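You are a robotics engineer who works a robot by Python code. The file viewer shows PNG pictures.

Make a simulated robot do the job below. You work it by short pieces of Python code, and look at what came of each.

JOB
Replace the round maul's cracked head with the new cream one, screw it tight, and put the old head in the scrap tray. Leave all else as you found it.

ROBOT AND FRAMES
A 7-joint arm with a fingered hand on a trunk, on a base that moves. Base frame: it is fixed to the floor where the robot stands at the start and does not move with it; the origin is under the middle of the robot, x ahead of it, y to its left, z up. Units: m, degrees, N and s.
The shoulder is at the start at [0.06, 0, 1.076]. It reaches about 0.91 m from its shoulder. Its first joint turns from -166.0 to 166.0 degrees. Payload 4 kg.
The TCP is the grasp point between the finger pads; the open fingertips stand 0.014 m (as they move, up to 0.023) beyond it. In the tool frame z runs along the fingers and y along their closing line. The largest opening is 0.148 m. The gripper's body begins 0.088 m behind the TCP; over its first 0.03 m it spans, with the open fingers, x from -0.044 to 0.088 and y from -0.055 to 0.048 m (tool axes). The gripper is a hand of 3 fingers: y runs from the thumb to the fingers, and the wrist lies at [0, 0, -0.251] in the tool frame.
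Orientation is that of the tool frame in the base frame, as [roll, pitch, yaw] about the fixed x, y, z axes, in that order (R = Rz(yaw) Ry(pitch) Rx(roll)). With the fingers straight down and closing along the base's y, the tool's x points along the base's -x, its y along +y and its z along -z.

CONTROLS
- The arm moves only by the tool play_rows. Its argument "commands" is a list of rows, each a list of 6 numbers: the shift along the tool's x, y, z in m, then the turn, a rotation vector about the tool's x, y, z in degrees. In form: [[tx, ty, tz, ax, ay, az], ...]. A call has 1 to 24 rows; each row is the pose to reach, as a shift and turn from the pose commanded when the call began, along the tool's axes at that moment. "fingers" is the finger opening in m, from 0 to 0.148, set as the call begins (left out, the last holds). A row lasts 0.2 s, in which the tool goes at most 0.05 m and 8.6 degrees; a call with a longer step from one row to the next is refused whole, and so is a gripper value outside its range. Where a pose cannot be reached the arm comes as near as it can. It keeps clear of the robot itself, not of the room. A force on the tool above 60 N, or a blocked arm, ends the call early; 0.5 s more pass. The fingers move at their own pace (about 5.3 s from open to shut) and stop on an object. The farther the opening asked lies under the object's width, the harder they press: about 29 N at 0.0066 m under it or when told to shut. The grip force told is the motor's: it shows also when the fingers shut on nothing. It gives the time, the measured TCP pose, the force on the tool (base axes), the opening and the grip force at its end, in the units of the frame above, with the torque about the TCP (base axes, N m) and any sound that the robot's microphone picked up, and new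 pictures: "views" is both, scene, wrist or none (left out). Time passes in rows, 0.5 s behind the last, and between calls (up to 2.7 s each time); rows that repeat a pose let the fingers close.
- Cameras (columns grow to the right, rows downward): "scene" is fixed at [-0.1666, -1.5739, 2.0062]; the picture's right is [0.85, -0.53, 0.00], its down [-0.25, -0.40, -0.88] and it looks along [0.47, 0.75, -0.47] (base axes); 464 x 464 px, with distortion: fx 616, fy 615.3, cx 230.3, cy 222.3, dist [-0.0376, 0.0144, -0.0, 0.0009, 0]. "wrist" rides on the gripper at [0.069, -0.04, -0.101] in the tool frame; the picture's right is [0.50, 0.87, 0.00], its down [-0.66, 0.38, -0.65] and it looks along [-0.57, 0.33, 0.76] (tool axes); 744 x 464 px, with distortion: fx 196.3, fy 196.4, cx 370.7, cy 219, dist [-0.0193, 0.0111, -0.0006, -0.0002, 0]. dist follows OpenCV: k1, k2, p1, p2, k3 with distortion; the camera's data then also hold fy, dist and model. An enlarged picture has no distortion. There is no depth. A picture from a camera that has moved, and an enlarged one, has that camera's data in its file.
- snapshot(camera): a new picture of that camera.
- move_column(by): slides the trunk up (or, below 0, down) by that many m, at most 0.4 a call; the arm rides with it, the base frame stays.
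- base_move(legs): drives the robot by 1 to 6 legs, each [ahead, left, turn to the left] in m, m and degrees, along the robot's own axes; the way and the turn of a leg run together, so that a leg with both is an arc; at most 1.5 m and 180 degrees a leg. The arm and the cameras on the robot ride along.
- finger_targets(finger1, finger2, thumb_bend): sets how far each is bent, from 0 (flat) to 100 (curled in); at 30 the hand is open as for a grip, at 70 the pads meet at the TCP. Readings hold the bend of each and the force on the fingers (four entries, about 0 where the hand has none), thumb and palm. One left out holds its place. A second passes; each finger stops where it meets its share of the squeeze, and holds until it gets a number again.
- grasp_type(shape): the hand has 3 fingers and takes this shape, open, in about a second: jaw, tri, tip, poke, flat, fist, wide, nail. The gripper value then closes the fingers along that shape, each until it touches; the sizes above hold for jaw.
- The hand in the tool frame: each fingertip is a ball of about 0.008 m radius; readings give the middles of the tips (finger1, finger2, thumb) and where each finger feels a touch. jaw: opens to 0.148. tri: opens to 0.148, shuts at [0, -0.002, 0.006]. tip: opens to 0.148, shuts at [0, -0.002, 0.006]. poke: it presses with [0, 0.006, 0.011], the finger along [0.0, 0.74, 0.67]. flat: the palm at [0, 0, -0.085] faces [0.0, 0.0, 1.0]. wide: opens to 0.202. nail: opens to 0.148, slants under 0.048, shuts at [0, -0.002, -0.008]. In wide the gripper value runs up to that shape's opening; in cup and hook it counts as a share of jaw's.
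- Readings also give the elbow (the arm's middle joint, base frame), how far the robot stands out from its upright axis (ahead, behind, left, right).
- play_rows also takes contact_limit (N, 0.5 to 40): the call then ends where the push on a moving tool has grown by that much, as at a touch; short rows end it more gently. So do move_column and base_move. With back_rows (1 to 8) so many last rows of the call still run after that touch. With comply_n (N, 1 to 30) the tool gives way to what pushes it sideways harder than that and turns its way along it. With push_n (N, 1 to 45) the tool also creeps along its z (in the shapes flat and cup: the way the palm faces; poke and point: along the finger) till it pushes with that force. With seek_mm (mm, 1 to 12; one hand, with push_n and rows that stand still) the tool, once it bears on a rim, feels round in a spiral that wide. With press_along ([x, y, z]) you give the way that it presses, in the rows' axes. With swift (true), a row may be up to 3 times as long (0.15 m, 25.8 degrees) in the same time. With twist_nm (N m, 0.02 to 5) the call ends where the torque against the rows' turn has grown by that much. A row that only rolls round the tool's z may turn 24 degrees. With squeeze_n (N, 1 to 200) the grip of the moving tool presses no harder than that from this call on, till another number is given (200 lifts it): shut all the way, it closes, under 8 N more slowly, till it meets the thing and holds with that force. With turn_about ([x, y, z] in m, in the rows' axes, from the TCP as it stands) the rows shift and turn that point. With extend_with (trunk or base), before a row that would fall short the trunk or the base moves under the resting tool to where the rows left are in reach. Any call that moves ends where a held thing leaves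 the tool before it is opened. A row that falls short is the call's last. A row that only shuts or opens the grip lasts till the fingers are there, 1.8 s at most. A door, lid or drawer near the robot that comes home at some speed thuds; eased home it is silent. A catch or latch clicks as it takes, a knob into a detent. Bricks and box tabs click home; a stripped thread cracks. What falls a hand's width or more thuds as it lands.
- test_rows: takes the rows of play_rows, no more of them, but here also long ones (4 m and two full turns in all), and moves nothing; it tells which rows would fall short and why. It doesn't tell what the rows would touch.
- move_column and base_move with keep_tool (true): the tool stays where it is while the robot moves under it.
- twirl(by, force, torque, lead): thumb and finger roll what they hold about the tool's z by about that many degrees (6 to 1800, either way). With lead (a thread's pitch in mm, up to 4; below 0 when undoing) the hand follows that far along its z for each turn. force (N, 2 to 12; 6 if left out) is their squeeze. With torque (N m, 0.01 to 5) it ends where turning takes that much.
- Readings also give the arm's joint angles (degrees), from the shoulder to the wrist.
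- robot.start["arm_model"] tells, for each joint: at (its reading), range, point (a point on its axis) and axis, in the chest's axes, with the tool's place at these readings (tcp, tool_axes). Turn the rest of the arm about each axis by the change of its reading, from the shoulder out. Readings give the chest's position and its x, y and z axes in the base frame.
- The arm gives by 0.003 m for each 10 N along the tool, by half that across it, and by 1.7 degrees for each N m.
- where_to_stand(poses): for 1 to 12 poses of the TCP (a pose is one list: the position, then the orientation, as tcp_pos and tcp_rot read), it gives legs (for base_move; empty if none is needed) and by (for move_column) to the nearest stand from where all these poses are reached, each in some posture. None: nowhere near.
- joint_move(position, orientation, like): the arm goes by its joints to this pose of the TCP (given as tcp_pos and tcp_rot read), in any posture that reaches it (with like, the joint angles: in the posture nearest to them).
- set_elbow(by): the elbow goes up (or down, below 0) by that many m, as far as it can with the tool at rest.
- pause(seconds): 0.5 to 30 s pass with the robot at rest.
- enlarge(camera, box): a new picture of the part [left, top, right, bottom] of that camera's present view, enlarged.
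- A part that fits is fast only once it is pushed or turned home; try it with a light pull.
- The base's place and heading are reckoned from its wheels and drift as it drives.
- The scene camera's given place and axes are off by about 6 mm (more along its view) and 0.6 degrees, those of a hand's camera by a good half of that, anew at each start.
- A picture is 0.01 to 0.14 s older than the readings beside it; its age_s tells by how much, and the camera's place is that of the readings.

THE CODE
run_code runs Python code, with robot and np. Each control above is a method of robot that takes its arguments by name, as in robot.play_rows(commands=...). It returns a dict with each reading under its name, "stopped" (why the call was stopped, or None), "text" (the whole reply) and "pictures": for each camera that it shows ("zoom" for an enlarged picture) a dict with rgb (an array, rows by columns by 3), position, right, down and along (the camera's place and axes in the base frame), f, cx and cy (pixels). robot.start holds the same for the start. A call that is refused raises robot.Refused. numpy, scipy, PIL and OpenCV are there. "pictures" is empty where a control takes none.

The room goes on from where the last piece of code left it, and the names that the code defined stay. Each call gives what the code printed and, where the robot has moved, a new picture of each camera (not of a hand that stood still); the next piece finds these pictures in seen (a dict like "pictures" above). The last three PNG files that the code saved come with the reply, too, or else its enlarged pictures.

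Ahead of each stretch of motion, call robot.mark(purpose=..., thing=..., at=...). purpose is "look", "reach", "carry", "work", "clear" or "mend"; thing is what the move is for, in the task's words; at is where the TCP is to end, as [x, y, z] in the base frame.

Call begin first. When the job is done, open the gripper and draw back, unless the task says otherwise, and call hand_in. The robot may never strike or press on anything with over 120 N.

Request:
begin()

```text
The code runs in /workdir/runs/start0.
clock: 0.0
tcp_pos: [0.3421, -0.1497, 1.3264]
tcp_rot: [179.9, 0.0, 180.0]
wrist_force: [0.2, -0.3, 0.0]
moment: [0.0, 0.01, -0.04]
finger_gap: 0.1478
gripper_force: 0.0
shape: jaw
bend: [30.0, 30.0, 30.0]
finger forces: [0.0, 0.0, 0.0, 0.1, 0.1, 0.0]
fingertips: [[0.0708, 0.0417, 0.0056], [-0.0715, 0.0415, 0.006], [-0.0001, -0.0821, 0.0057]]
joint angles: [22.6, 0.2, -5.3, 66.1, 0.0, 113.7, -117.9]
elbow: [0.0951, -0.0171, 1.4101]
trunk travel left (down, up): [-0.511, 0.079]
robot x, y, heading: [-0.0001, -0.0004, -0.1]
stands out: [0.425, 0.285, 0.313, 0.261]
chest position: [-0.0002, -0.0005, 1.0748]
chest axes: [[1.0, 0.0, 0.0], [0.0, 1.0, 0.0], [0.0, 0.0, 1.0]]
at 0 s; pictures: scene, wrist
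```

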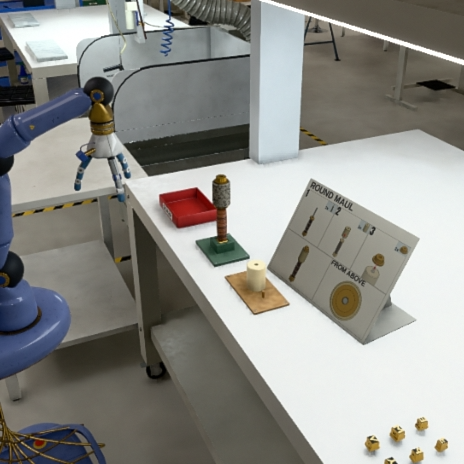

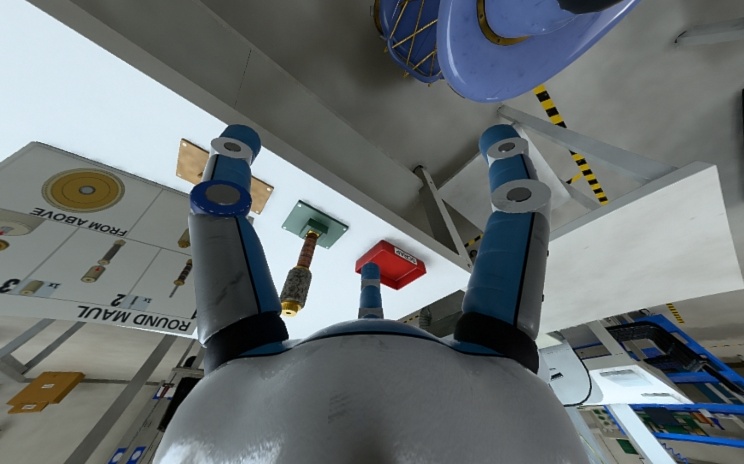

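```python
from PIL import Image
def sv(p,name,scale=1):
    im=Image.fromarray(p['rgb']); 
    if scale!=1: im=im.resize((int(im.width*scale),int(im.height*scale)),Image.LANCZOS)
    im.save(name)
z1=robot.enlarge(camera='scene',box=[265,170,425,350])['pictures']['zoom']
z2=robot.enlarge(camera='scene',box=[175,168,275,268])['pictures']['zoom']
z3=robot.enlarge(camera='scene',box=[215,240,295,320])['pictures']['zoom']
for i,z in enumerate([z1,z2,z3]):
    sv(z,f'z{i}.png',2); print({k:(v if k!='rgb' else v.shape) for k,v in z.items()})
print(robot.start.keys()); print(robot.start['arm_model'])
for c,p in robot.start['pictures'].items(): print(c,{k:(v if k!='rgb' else v.shape) for k,v in p.items()})
```

```text
{'position': array([-0.1666, -1.5739,  2.0062]), 'right': array([ 0.8496, -0.5275,  0.    ]), 'down': array([-0.2465, -0.397 , -0.8841]), 'along': array([ 0.4663,  0.7511, -0.4673]), 'f': 1579.6, 'cx': -63.3, 'cy': 134.5, 'age_s': 0.066, 'rgb': (464, 464, 3)}
{'position': array([-0.1666, -1.5739,  2.0062]), 'right': array([ 0.8496, -0.5275,  0.    ]), 'down': array([-0.2465, -0.397 , -0.8841]), 'along': array([ 0.4663,  0.7511, -0.4673]), 'f': 2852.8, 'cx': 256.5, 'cy': 251.7, 'age_s': 0.066, 'rgb': (464, 464, 3)}
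{'position': array([-0.1666, -1.5739,  2.0062]), 'right': array([ 0.8496, -0.5275,  0.    ]), 'down': array([-0.2465, -0.397 , -0.8841]), 'along': array([ 0.4663,  0.7511, -0.4673]), 'f': 3566.0, 'cx': 88.9, 'cy': -102.7, 'age_s': 0.066, 'rgb': (464, 464, 3)}
dict_keys(['stopped', 'text', 'clock', 'tcp_pos', 'tcp_rot', 'wrist_force', 'moment', 'finger_gap', 'gripper_force', 'shape', 'bend', 'finger forces', 'fingertips', 'joint angles', 'elbow', 'trunk travel left (down, up)', 'robot x, y, heading', 'stands out', 'chest position', 'chest axes', 'pictures', 'arm_model'])
{'at': [22.59, 0.21, -5.33, 66.09, 0.01, 113.71, -117.93], 'range': [[-164.0, 164.0], [-84.0, 118.0], [-147.0, 147.0], [2.0, 147.0], [-164.0, 164.0], [-115.0, 115.0], [-172.0, 172.0]], 'point': [[0.06, 0.0, -0.1617], [0.06, 0.0, 0.0002], [0.0603, -0.0002, 0.1012], [0.0934, -0.0176, 0.3367], [0.1642, -0.0551, 0.4117], [0.3421, -0.1493, 0.5001], [0.3421, -0.1493, 0.4301]], 'axis': [[0.0, 0.0, -1.0], [0.3841, 0.9233, 0.0], [0.0034, -0.0014, 1.0], [0.4682, 0.8836, -0.0003], [0.8092, -0.4286, 0.402], [0.4681, 0.8837, -0.0002], [-0.0002, -0.0001, -1.0]], 'slides': [False, False, False, False, False, False, False], 'tcp': [0.3421, -0.1494, 0.2494], 'tool_axes': [[-1.0, -0.0002, 0.0002], [-0.0002, 1.0, -0.0001], [-0.0002, -0.0001, -1.0]]}
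scene {'position': array([-0.1666, -1.5739,  2.0062]), 'right': array([ 0.8496, -0.5275,  0.    ]), 'down': array([-0.2465, -0.397 , -0.8841]), 'along': array([ 0.4663,  0.7511, -0.4673]), 'f': 616.0, 'cx': 230.3, 'cy': 222.3, 'fy': 615.3, 'dist': array([-0.0376,  0.0144, -0.    ,  0.0009,  0.    ]), 'model': 'radial', 'age_s': 0.066, 'rgb': (464, 464, 3)}
wrist {'position': array([ 0.273 , -0.1888,  1.4258]), 'right': array([-0.4988,  0.8667,  0.0009]), 'down': array([0.6564, 0.3771, 0.6533]), 'along': array([ 0.5659,  0.3265, -0.757 ]), 'f': 196.3, 'cx': 370.7, 'cy': 219.0, 'fy': 196.4, 'dist': array([-0.0193,  0.0111, -0.0006, -0.0002,  0.    ]), 'model': 'radial', 'age_s': 0.092, 'rgb': (464, 744, 3)}
at 0 s; pictures: z0.png, z1.png, z2.png
```

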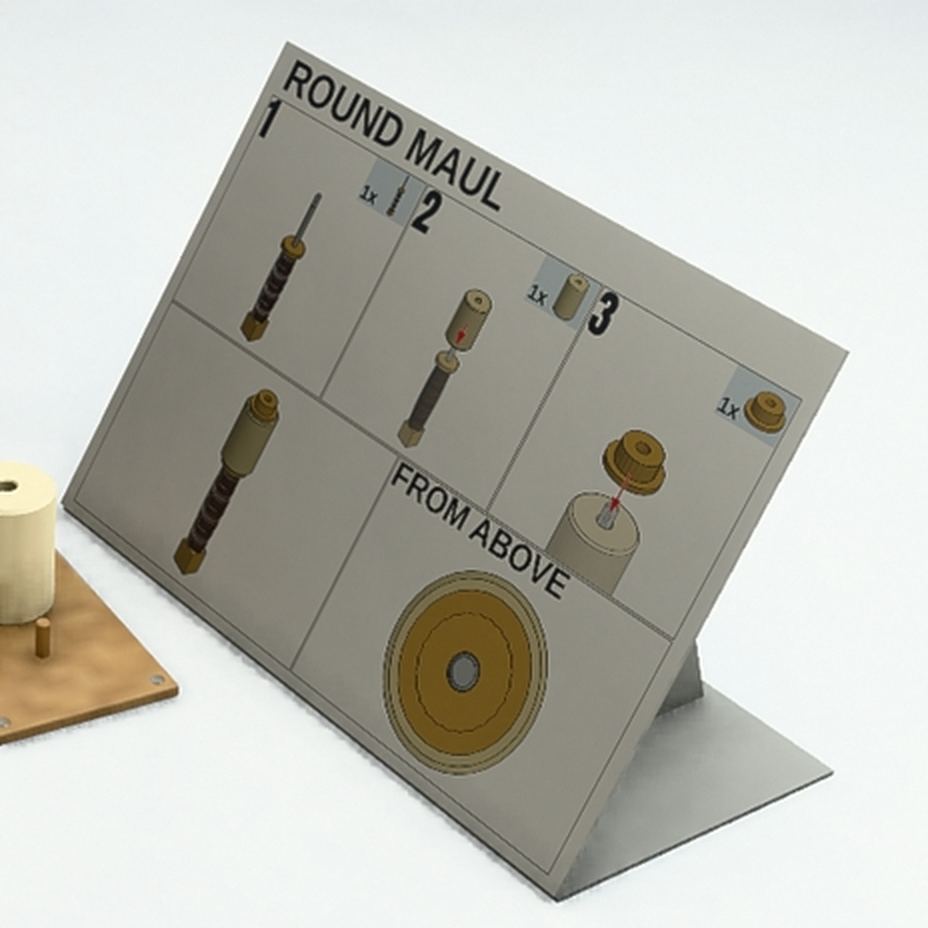

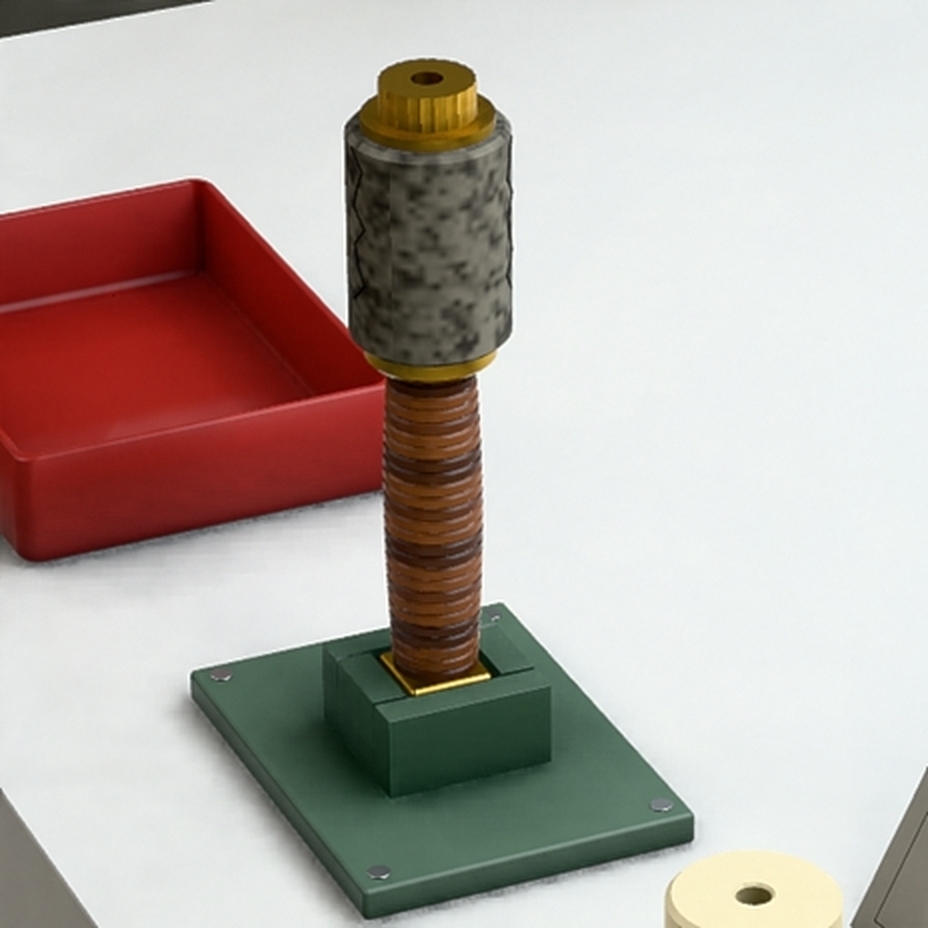

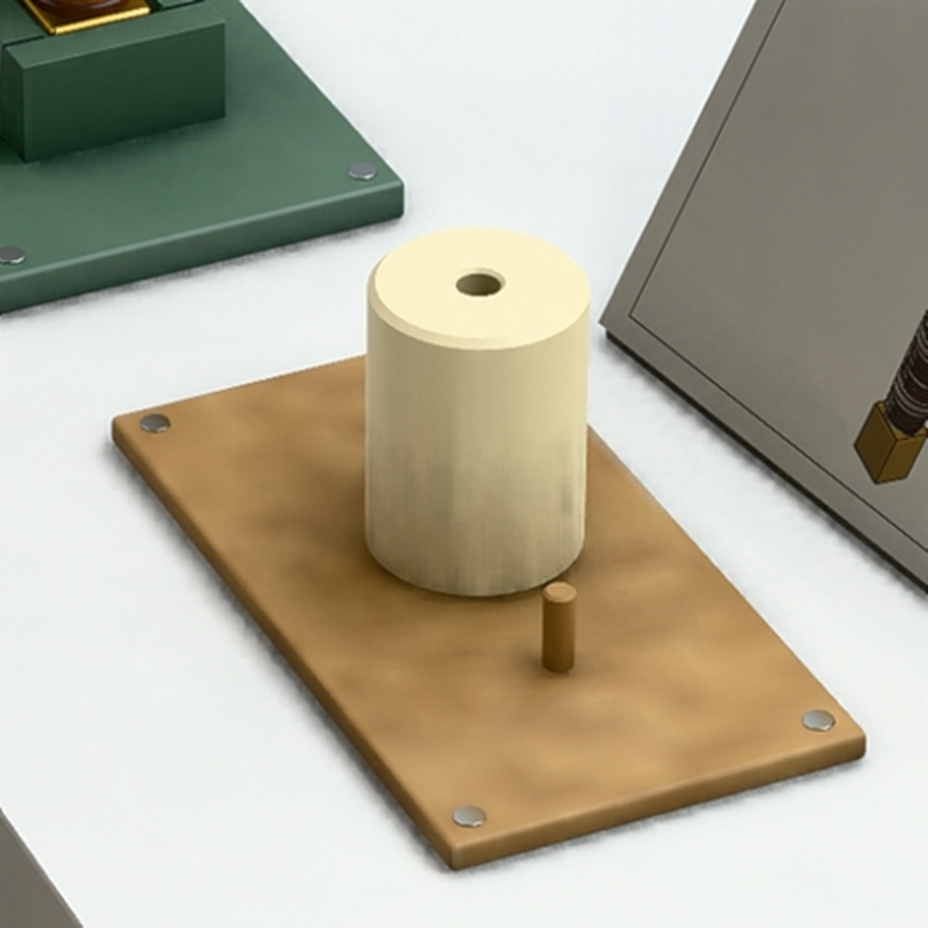

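```python
w1=robot.enlarge(camera='wrist',box=[245,190,375,325])['pictures']['zoom']
w2=robot.enlarge(camera='wrist',box=[165,125,285,225])['pictures']['zoom']
w3=robot.enlarge(camera='wrist',box=[340,220,440,310])['pictures']['zoom']
for i,z in enumerate([w1,w2,w3]):
    sv(z,f'z{i}.png',2); print({k:(v if k!='rgb' else v.shape) for k,v in z.items()})
```

```text
{'position': array([ 0.273 , -0.1888,  1.4258]), 'right': array([-0.4988,  0.8667,  0.0009]), 'down': array([0.6564, 0.3771, 0.6533]), 'along': array([ 0.5659,  0.3265, -0.757 ]), 'f': 666.5, 'cx': 579.7, 'cy': 98.7, 'age_s': 0.092, 'rgb': (462, 744, 3)}
{'position': array([ 0.273 , -0.1888,  1.4258]), 'right': array([-0.4988,  0.8667,  0.0009]), 'down': array([0.6564, 0.3771, 0.6533]), 'along': array([ 0.5659,  0.3265, -0.757 ]), 'f': 900.0, 'cx': 1043.7, 'cy': 433.3, 'age_s': 0.092, 'rgb': (462, 744, 3)}
{'position': array([ 0.273 , -0.1888,  1.4258]), 'right': array([-0.4988,  0.8667,  0.0009]), 'down': array([0.6564, 0.3771, 0.6533]), 'along': array([ 0.5659,  0.3265, -0.757 ]), 'f': 1001.9, 'cx': 272.6, 'cy': -5.4, 'age_s': 0.092, 'rgb': (462, 744, 3)}
at 0 s; pictures: z0.png, z1.png, z2.png
```

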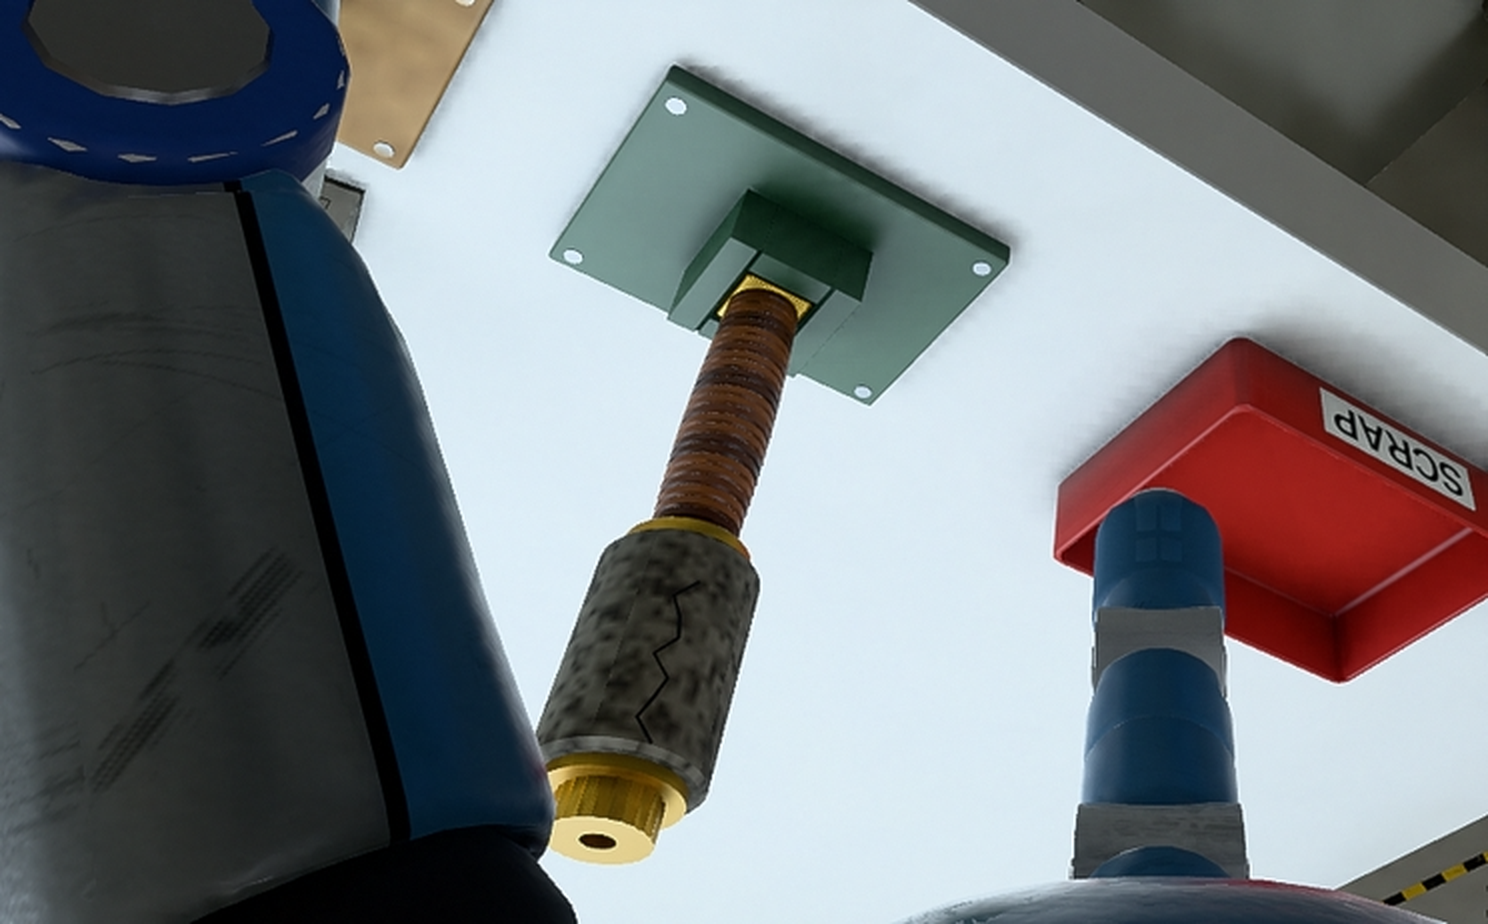

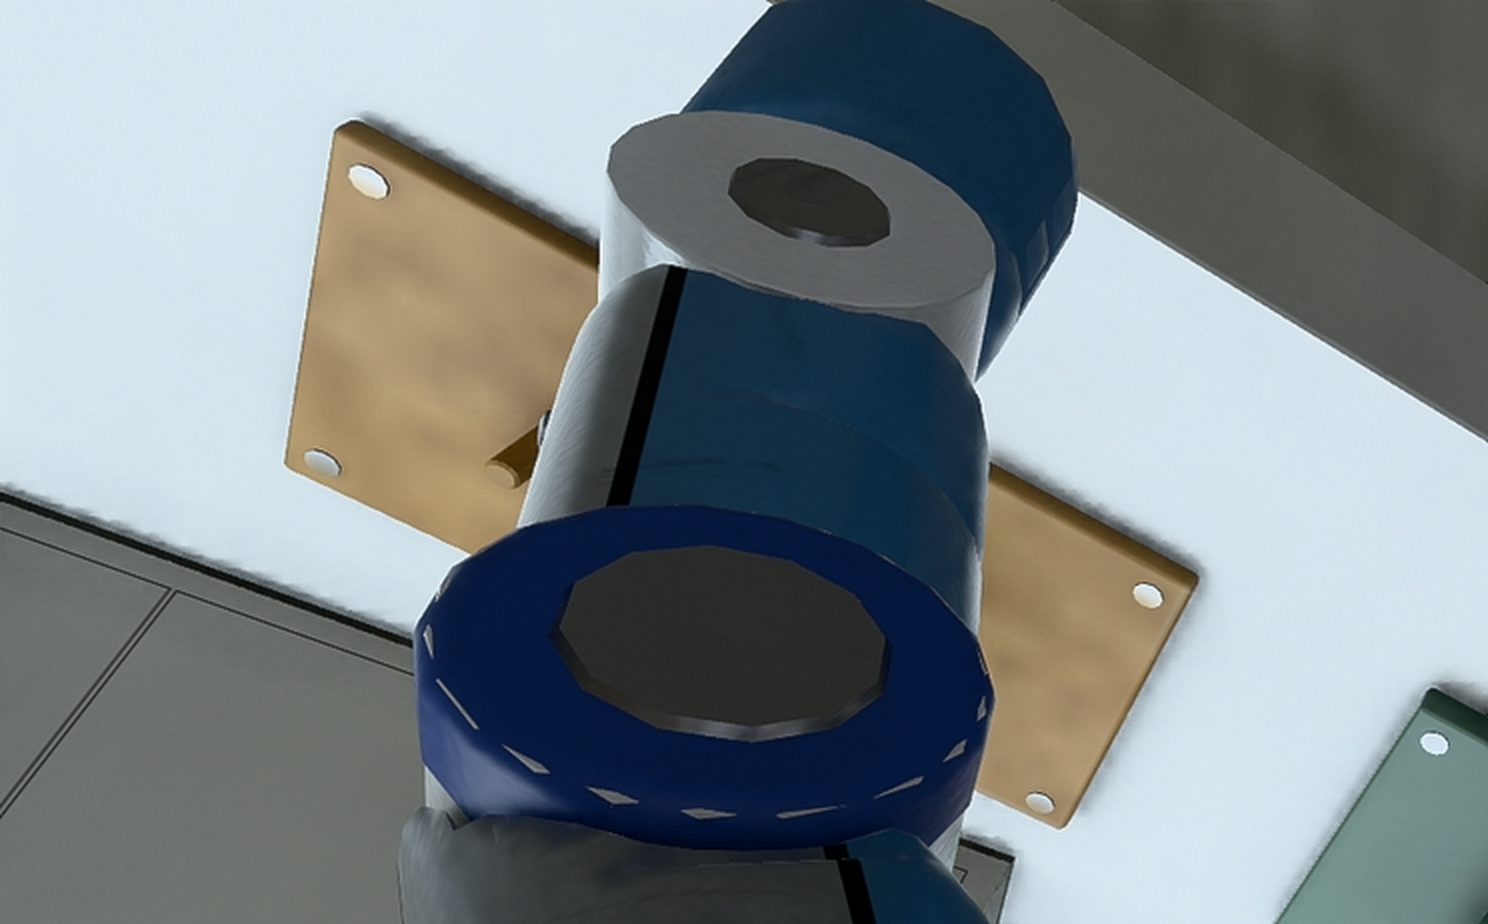

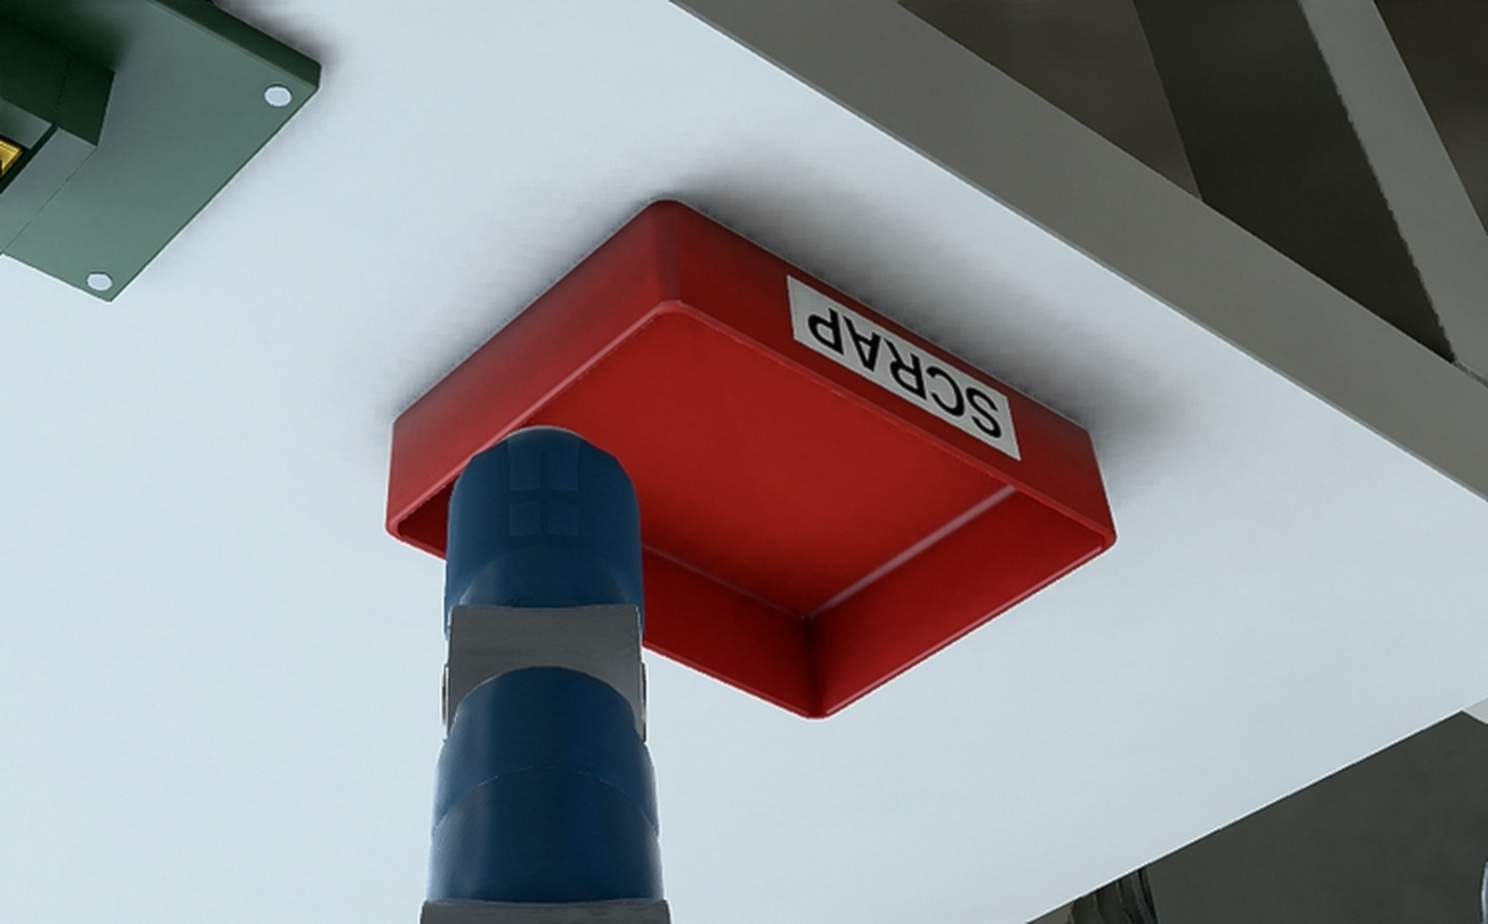

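```python
import cv2
from scipy.spatial.transform import Rotation as Rot
np.set_printoptions(precision=4,suppress=True,linewidth=150)
def ray(p,u,v,s=1):
    u=(u+0.5)/s-0.5; v=(v+0.5)/s-0.5
    if 'dist' in p and p.get('dist') is not None:
        K=np.array([[p['f'],0,p['cx']],[0,p.get('fy',p['f']),p['cy']],[0,0,1]])
        x,y=cv2.undistortPoints(np.array([[[u,v]]],float),K,np.array(p['dist']))[0,0]
    else:
        x=(u-p['cx'])/p['f']; y=(v-p['cy'])/p['f']
    d=np.array(p['right'])*x+np.array(p['down'])*y+np.array(p['along'])
    return np.array(p['position'],float),d/np.linalg.norm(d)
def tri(*rays):
    A=np.zeros((3,3));b=np.zeros(3)
    for o,d in rays:
        M=np.eye(3)-np.outer(d,d);A+=M;b+=M@o
    X=np.linalg.solve(A,b)
    return X,[np.linalg.norm(np.cross(X-o,d)) for o,d in rays]
def onz(r,z):
    o,d=r; return o+d*(z-o[2])/d[2]
def proj(p,X,s=1):
    d=np.array(X)-p['position']; x=d@p['right']/(d@p['along']); y=d@p['down']/(d@p['along'])
    if 'dist' in p and p.get('dist') is not None:
        k1,k2,p1,p2,k3=p['dist']; r2=x*x+y*y; k=1+k1*r2+k2*r2*r2+k3*r2**3
        x,y=x*k+2*p1*x*y+p2*(r2+2*x*x), y*k+p1*(r2+2*y*y)+2*p2*x*y
    return np.array([(p['f']*x+p['cx']+0.5)*s-0.5,(p.get('fy',p['f'])*y+p['cy']+0.5)*s-0.5])
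pairs={'nut_top':((z2,427,78),(w1,597,841)),
'g_nl':((z2,220,675),(w1,982,268)),
'g_nr':((z2,379,872),(w1,676,105)),
'g_fr':((z2,661,804),(w1,573,257)),
'g_fl':((z2,492,618),(w1,862,392)),
'b_nl':((z3,154,423),(w2,1147,595)),
'b_nr':((z3,469,816),(w2,369,181)),
'b_fr':((z3,818,720),(w2,323,463)),
'peg':((z3,560,592),(w2,501,474)),
'tray_nr':((z2,22,459),(w3,668,303)),
'tray_fl':((z2,200,180),(w3,818,717)),
}
for k,(a,b) in pairs.items():
    X,e=tri(ray(*a,2),ray(*b,2)); print(k,X,np.array(e))
```

```text
nut_top [ 0.6944 -0.1321  1.264 ] [0.0083 0.0083]
g_nl [ 0.6497 -0.0597  1.0263] [0.0059 0.0059]
g_nr [ 0.6327 -0.1959  1.023 ] [0.0059 0.0059]
g_fr [ 0.7341 -0.2097  1.0226] [0.0068 0.0068]
g_fl [ 0.7528 -0.0725  1.0235] [0.0066 0.0066]
b_nl [ 0.6271 -0.277   1.0177] [0.0056 0.0056]
b_nr [ 0.6037 -0.4544  1.0145] [0.0057 0.0057]
b_fr [ 0.6947 -0.4678  1.0146] [0.0065 0.0065]
peg [ 0.6552 -0.4162  1.0358] [0.0063 0.0063]
tray_nr [0.6357 0.058  1.0622] [0.006 0.006]
tray_fl [0.805  0.2298 1.0605] [0.0086 0.0086]
at 0 s; pictures: none, as the robot has not moved
```

```python
S0=robot.start['pictures']['scene']; W0=robot.start['pictures']['wrist']
for uv in [(910,2),(1486,352)]: print('edge w1',onz(ray(w1,*uv,2),1.01))
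for uv in [(670,2),(1486,503)]: print('edge w3',onz(ray(w3,*uv,2),1.01))
for uv in [(2,32),(468,272)]: print('edge W0',onz(ray(W0,*uv),1.01))
for uv in [(124,182),(318,462)]: print('edge S0',onz(ray(S0,*uv),1.01))
poses=[[0.69,-0.135,1.25,180,0,180],[0.69,-0.135,1.35,180,0,180],[0.72,0.14,1.07,180,0,180],[0.665,-0.37,1.06,180,0,180],[0.665,-0.37,1.2,180,0,180],[0.655,-0.42,1.03,180,0,180]]
print(robot.where_to_stand(poses=poses)['text'])
zh=robot.enlarge(camera='scene',box=[55,115,150,210])['pictures']['zoom']; sv(zh,'z0.png',2)
zb=robot.enlarge(camera='scene',box=[0,220,244,464])['pictures']['zoom']; sv(zb,'z1.png',2)
zc=robot.enlarge(camera='scene',box=[290,195,370,275])['pictures']['zoom']; sv(zc,'z2.png',2)
def Rof(r): return Rot.from_euler('xyz',r['tcp_rot'],degrees=True).as_matrix()
R0=Rof(robot.start)
for t in robot.start['fingertips']:
    X=np.array(robot.start['tcp_pos'])+R0@np.array(t); print(X,proj(zh,X,2),proj(W0,X))
```

```text
edge w1 [ 0.5474 -0.1359  1.01  ]
edge w1 [0.5902 0.1665 1.01  ]
edge w3 [0.5707 0.0225 1.01  ]
edge w3 [0.6258 0.3968 1.01  ]
edge W0 [ 0.5401 -0.6577  1.01  ]
edge W0 [0.6287 0.4294 1.01  ]
edge S0 [0.6502 0.5395 1.01  ]
edge S0 [ 0.4348 -0.9372  1.01  ]
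legs: None
by: None
[ 0.2713 -0.108   1.3209] [233.8502 738.4991] [502.2312 146.0614]
[ 0.4136 -0.1082  1.3205] [718.7312 628.3437] [370.3156 275.8892]
[ 0.3422 -0.2318  1.3206] [656.3425 848.5654] [236.9794 145.3293]
at 0 s; pictures: scene, wrist, z0.png, z1.png, z2.png
```

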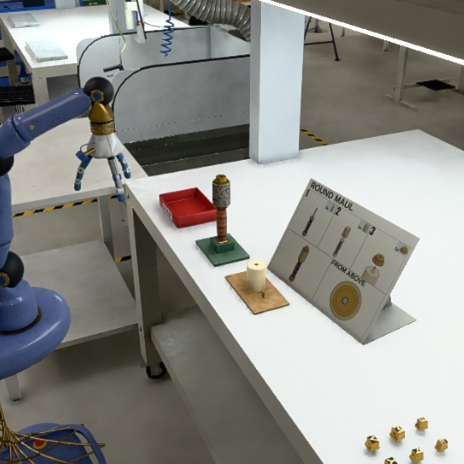

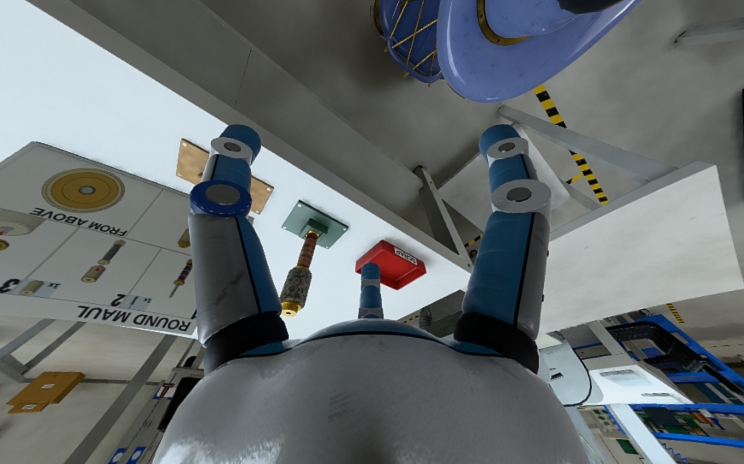

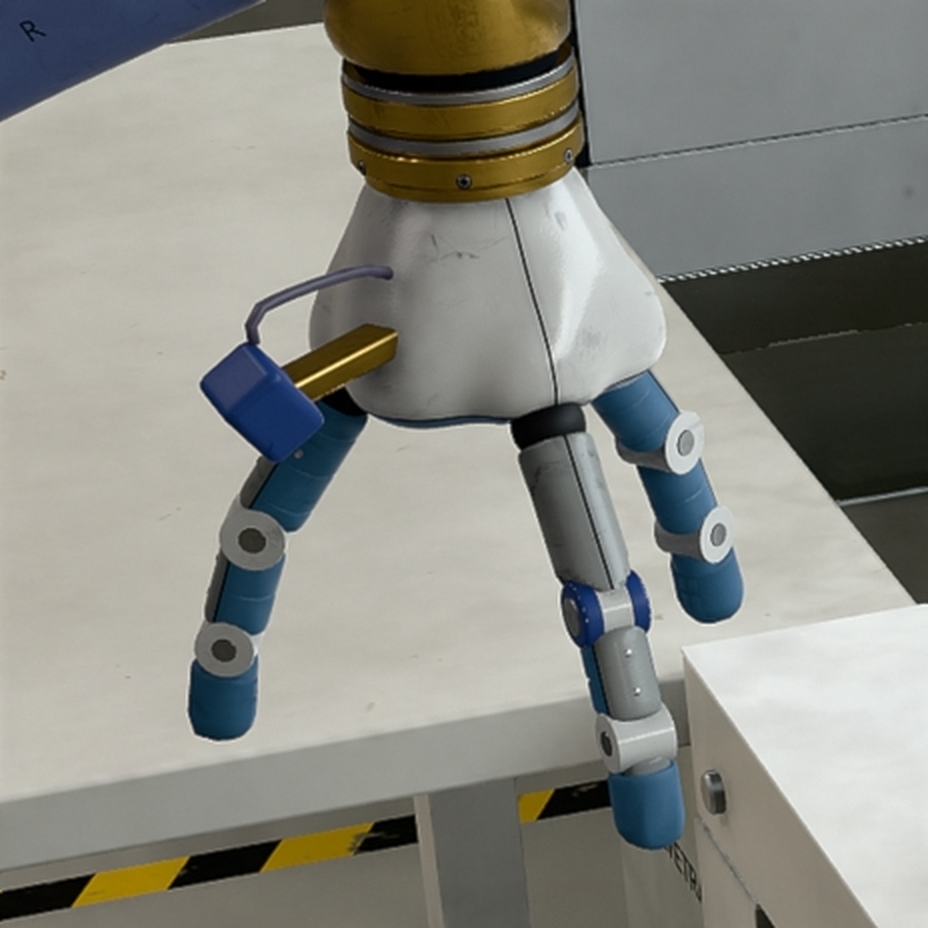

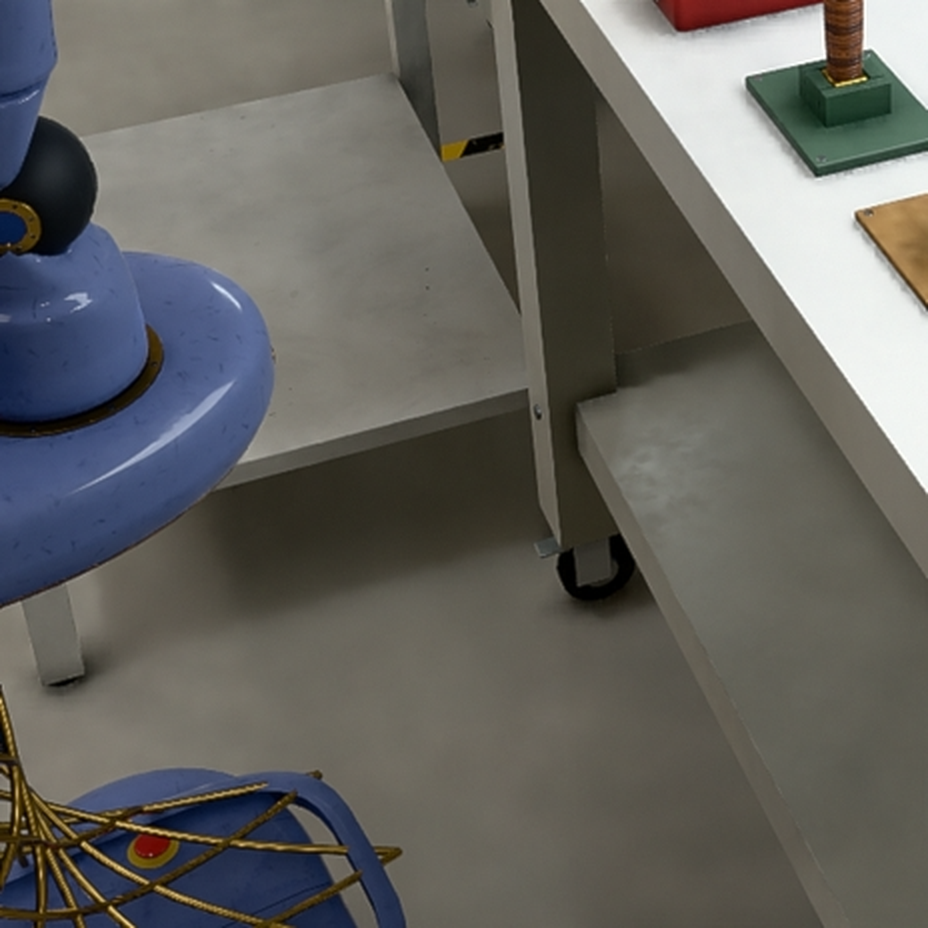

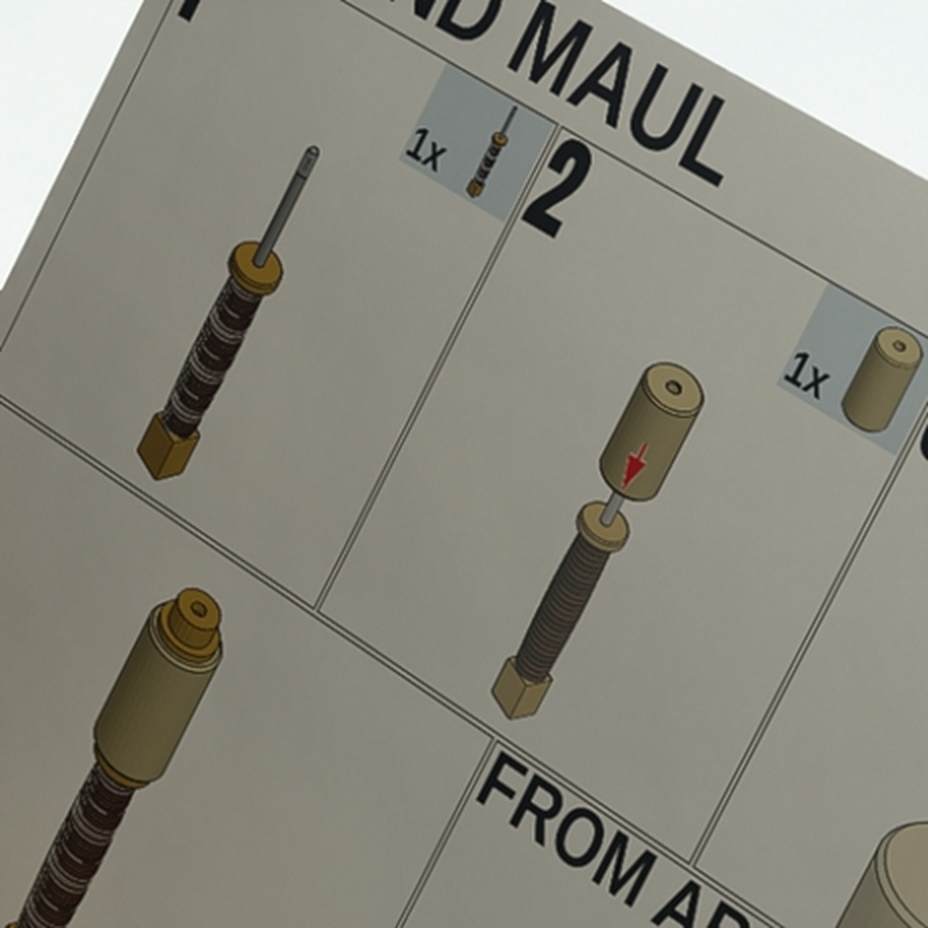

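```python
for ps in [poses[:1],poses[1:2],[[0.69,-0.135,1.33,180,0,180]],poses[:1]+poses[2:],[[0.69,-0.135,1.33,180,0,180]]+poses[:1]+poses[2:]]:
    print(robot.where_to_stand(poses=ps)['text'].replace('\n',' '))
AM=robot.start['arm_model']
def fk(q):
    T=np.eye(4)
    for i in range(7):
        ax=np.array(AM['axis'][i]);ax/=np.linalg.norm(ax);p=np.array(AM['point'][i])
        Ri=Rot.from_rotvec(ax*np.radians(q[i]-AM['at'][i])).as_matrix()
        Ti=np.eye(4);Ti[:3,:3]=Ri;Ti[:3,3]=p-Ri@p;T=T@Ti
    return T[:3,:3]@np.array(AM['tcp'])+T[:3,3], T[:3,:3]@np.array(AM['tool_axes']).T
from scipy.optimize import least_squares
lo,hi=np.array(AM['range']).T
def ik(p,R,q0):
    def f(q):
        pp,RR=fk(q); return np.r_[(pp-p)*100,Rot.from_matrix(RR.T@R).as_rotvec()*20,(q-q0)*1e-4]
    s=least_squares(f,np.clip(q0,lo+.01,hi-.01),bounds=(lo,hi)); return s.x,np.linalg.norm(s.fun[:6])
def Rdown(yaw): return Rot.from_euler('xyz',[180,0,yaw],degrees=True).as_matrix()
for bx,by in [(0.2,-0.05),(0.22,-0.08)]:
  for cz in [1.075,1.135]:
    print(bx,by,cz)
    for p in poses+[[0.72,0.14,1.2]]:
        q,e=ik(np.array(p[:3])-[bx,by,cz],Rdown(180),np.array(AM['at'])); print('  ',p[:3],q.round(0),round(e,3))
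# saucer front
for z in [0.8,0.85,0.9]: print(onz(ray(zb,274,360,2),z),onz(ray(W0,480,102),z))
```

```text
legs: [[0.3, -0.15, 0.0]] by: 0.0
legs: None by: None
legs: [[0.3, -0.075, 0.0]] by: 0.0
legs: [[0.3, -0.15, 0.0]] by: 0.0
legs: [[0.3, -0.15, 0.0]] by: 0.0
0.2 -0.05 1.075
   [0.69, -0.135, 1.25] [  11.   17.   -1.   59.    0.  104. -101.] 0.0
   [0.69, -0.135, 1.35] [  11.   19.   -0.   39.    0.  115. -101.] 2.988
   [0.72, 0.14, 1.07] [-19.  25.   6.  79.  -2.  76. -66.] 0.0
   [0.665, -0.37, 1.06] [  34.   29.   -7.   75.    3.   76. -131.] 0.0
   [0.665, -0.37, 1.2] [  36.   32.   -6.   45.    3.  103. -130.] 0.0
   [0.655, -0.42, 1.03] [  39.   34.   -6.   71.    4.   74. -135.] 0.0
   [0.72, 0.14, 1.2] [-20.  27.   4.  53.  -2. 100. -67.] 0.0
0.2 -0.05 1.135
   [0.69, -0.135, 1.25] [  11.   14.    0.   74.   -0.   92. -101.] 0.0
   [0.69, -0.135, 1.35] [  10.   22.   -2.   44.    1.  114. -102.] 0.0
   [0.72, 0.14, 1.07] [-19.  27.   4.  86.  -2.  66. -66.] 0.0
   [0.665, -0.37, 1.06] [  34.   31.   -6.   82.    3.   67. -131.] 0.0
   [0.665, -0.37, 1.2] [  34.   29.   -7.   61.    3.   90. -130.] 0.0
   [0.655, -0.42, 1.03] [  40.   37.   -6.   78.    4.   66. -136.] 0.0
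   [0.72, 0.14, 1.2] [-19.  25.   6.  68.  -2.  88. -66.] 0.0
0.22 -0.08 1.075
   [0.69, -0.135, 1.25] [  9.  12.   2.  66.  -0. 102. -97.] 0.0
   [0.69, -0.135, 1.35] [  8.  15.  -0.  44.   0. 115. -98.] 2.419
   [0.72, 0.14, 1.07] [-22.  24.   7.  81.  -3.  75. -61.] 0.0
   [0.665, -0.37, 1.06] [  32.   23.   -7.   85.    3.   73. -129.] 0.0
   [0.665, -0.37, 1.2] [  33.   23.   -7.   59.    3.   98. -129.] 0.0
   [0.655, -0.42, 1.03] [  37.   28.   -7.   82.    4.   70. -135.] 0.0
   [0.72, 0.14, 1.2] [-24.  26.   5.  55.  -2.  99. -62.] 0.0
0.22 -0.08 1.135
   [0.69, -0.135, 1.25] [ 10.   9.   2.  80.  -0.  90. -97.] 0.0
   [0.69, -0.135, 1.35] [  8.  16.   0.  53.  -0. 111. -98.] 0.0
   [0.72, 0.14, 1.07] [-23.  26.   5.  88.  -3.  66. -61.] 0.0
   [0.665, -0.37, 1.06] [  32.   25.   -7.   92.    3.   63. -129.] 0.0
   [0.665, -0.37, 1.2] [  32.   22.   -7.   72.    3.   86. -129.] 0.0
   [0.655, -0.42, 1.03] [  38.   31.   -6.   88.    4.   61. -135.] 0.0
   [0.72, 0.14, 1.2] [-22.  24.   7.  69.  -3.  87. -62.] 0.0
[0.2505 0.0874 0.8   ] [0.2143 0.1309 0.8   ]
[0.2332 0.0185 0.85  ] [0.219  0.1054 0.85  ]
[ 0.2159 -0.0503  0.9   ] [0.2237 0.0798 0.9   ]
at 0 s; pictures: scene, wrist
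```

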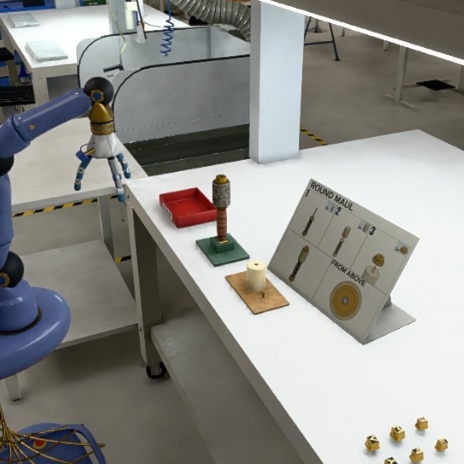

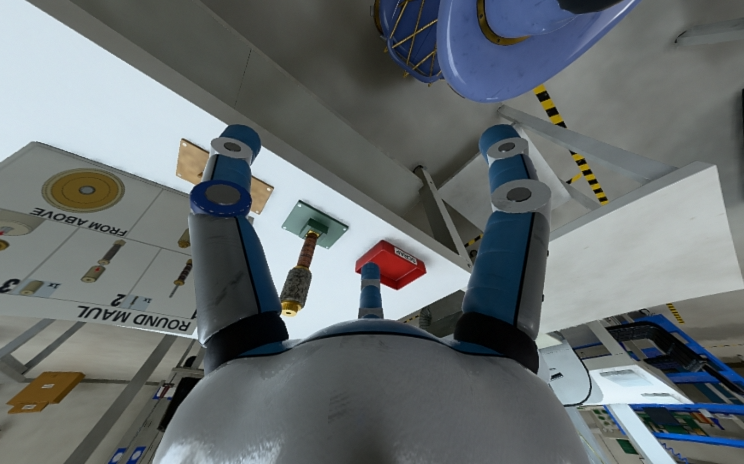

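```python
def show(r,keys=('stopped','clock','tcp_pos','tcp_rot','wrist_force','moment','finger_gap','gripper_force','bend','finger forces','fingertips','joint angles','chest position','robot x, y, heading')):
    print(r['text'])
def zoomat(cam,X,half=40,base=None):
    p=base if base is not None else robot.snapshot(camera=cam)['pictures'][cam]
    u,v=proj(p,X); H,W=p['rgb'].shape[:2]
    u=min(max(u,half),W-half); v=min(max(v,half),H-half)
    return robot.enlarge(camera=cam,box=[int(round(u-half)),int(round(v-half)),int(round(u+half)),int(round(v+half))])['pictures']['zoom']
robot.mark(purpose='reach',thing="the maul's nut",at=[0.552,-0.22,1.386])
r1=robot.move_column(by=0.06); show(r1)
wa1=zoomat('wrist',[0.69,-0.135,1.13],70); wa2=zoomat('wrist',[0.66,-0.37,1.02],55)
zh1=zoomat('scene',r1['tcp_pos'],45)
r2=robot.base_move(legs=[[0.21,-0.07,0]]); show(r2)
wb1=zoomat('wrist',[0.69,-0.135,1.17],70); wb2=zoomat('wrist',[0.66,-0.37,1.03],70)
sv(wa1,'z0.png',2); sv(wb1,'z1.png',2); sv(wb2,'z2.png',2)
```

```text
clock: 1.3
tcp_pos: [0.3424, -0.1494, 1.3844]
tcp_rot: [179.9, -0.1, 180.0]
wrist_force: [-0.1, 0.2, 0.5]
moment: [0.02, -0.05, 0.0]
finger_gap: 0.1478
gripper_force: 0.1
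shape: jaw
bend: [30.0, 30.0, 30.0]
finger forces: [0.0, 0.0, 0.0, 0.0, 0.0, 0.0]
fingertips: [[0.0708, 0.0417, 0.0056], [-0.0715, 0.0415, 0.006], [-0.0001, -0.0821, 0.0057]]
joint angles: [23.7, 0.2, -4.2, 66.2, 0.0, 113.7, -117.9]
elbow: [0.0952, -0.017, 1.4703]
trunk travel left (down, up): [-0.571, 0.019]
robot x, y, heading: [-0.0001, -0.0004, -0.1]
stands out: [0.425, 0.285, 0.313, 0.261]
chest position: [0.0006, 0.0005, 1.1351]
chest axes: [[1.0, 0.0, -0.0001], [0.0, 1.0, 0.0], [0.0001, 0.0, 1.0]]
clock: 3.6
tcp_pos: [0.5519, -0.2175, 1.3859]
tcp_rot: [-180.0, 0.0, -179.7]
wrist_force: [0.1, -0.6, -0.7]
moment: [0.03, -0.01, -0.02]
finger_gap: 0.1478
gripper_force: 0.1
shape: jaw
bend: [30.0, 30.0, 30.0]
finger forces: [0.1, 0.0, 0.0, 0.1, 0.0, 0.0]
fingertips: [[0.0708, 0.0417, 0.0056], [-0.0715, 0.0415, 0.006], [-0.0001, -0.0821, 0.0057]]
joint angles: [23.7, 0.2, -4.2, 66.1, 0.0, 113.7, -117.9]
elbow: [0.3016, -0.0881, 1.4723]
trunk travel left (down, up): [-0.571, 0.019]
robot x, y, heading: [0.2091, -0.0677, 0.3]
stands out: [0.425, 0.352, 0.313, 0.314]
chest position: [0.2093, -0.0694, 1.1361]
chest axes: [[1.0, 0.0055, -0.0003], [-0.0055, 1.0, 0.0], [0.0003, 0.0, 1.0]]
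at 4 s; pictures: scene, wrist, z0.png, z1.png, z2.png
```

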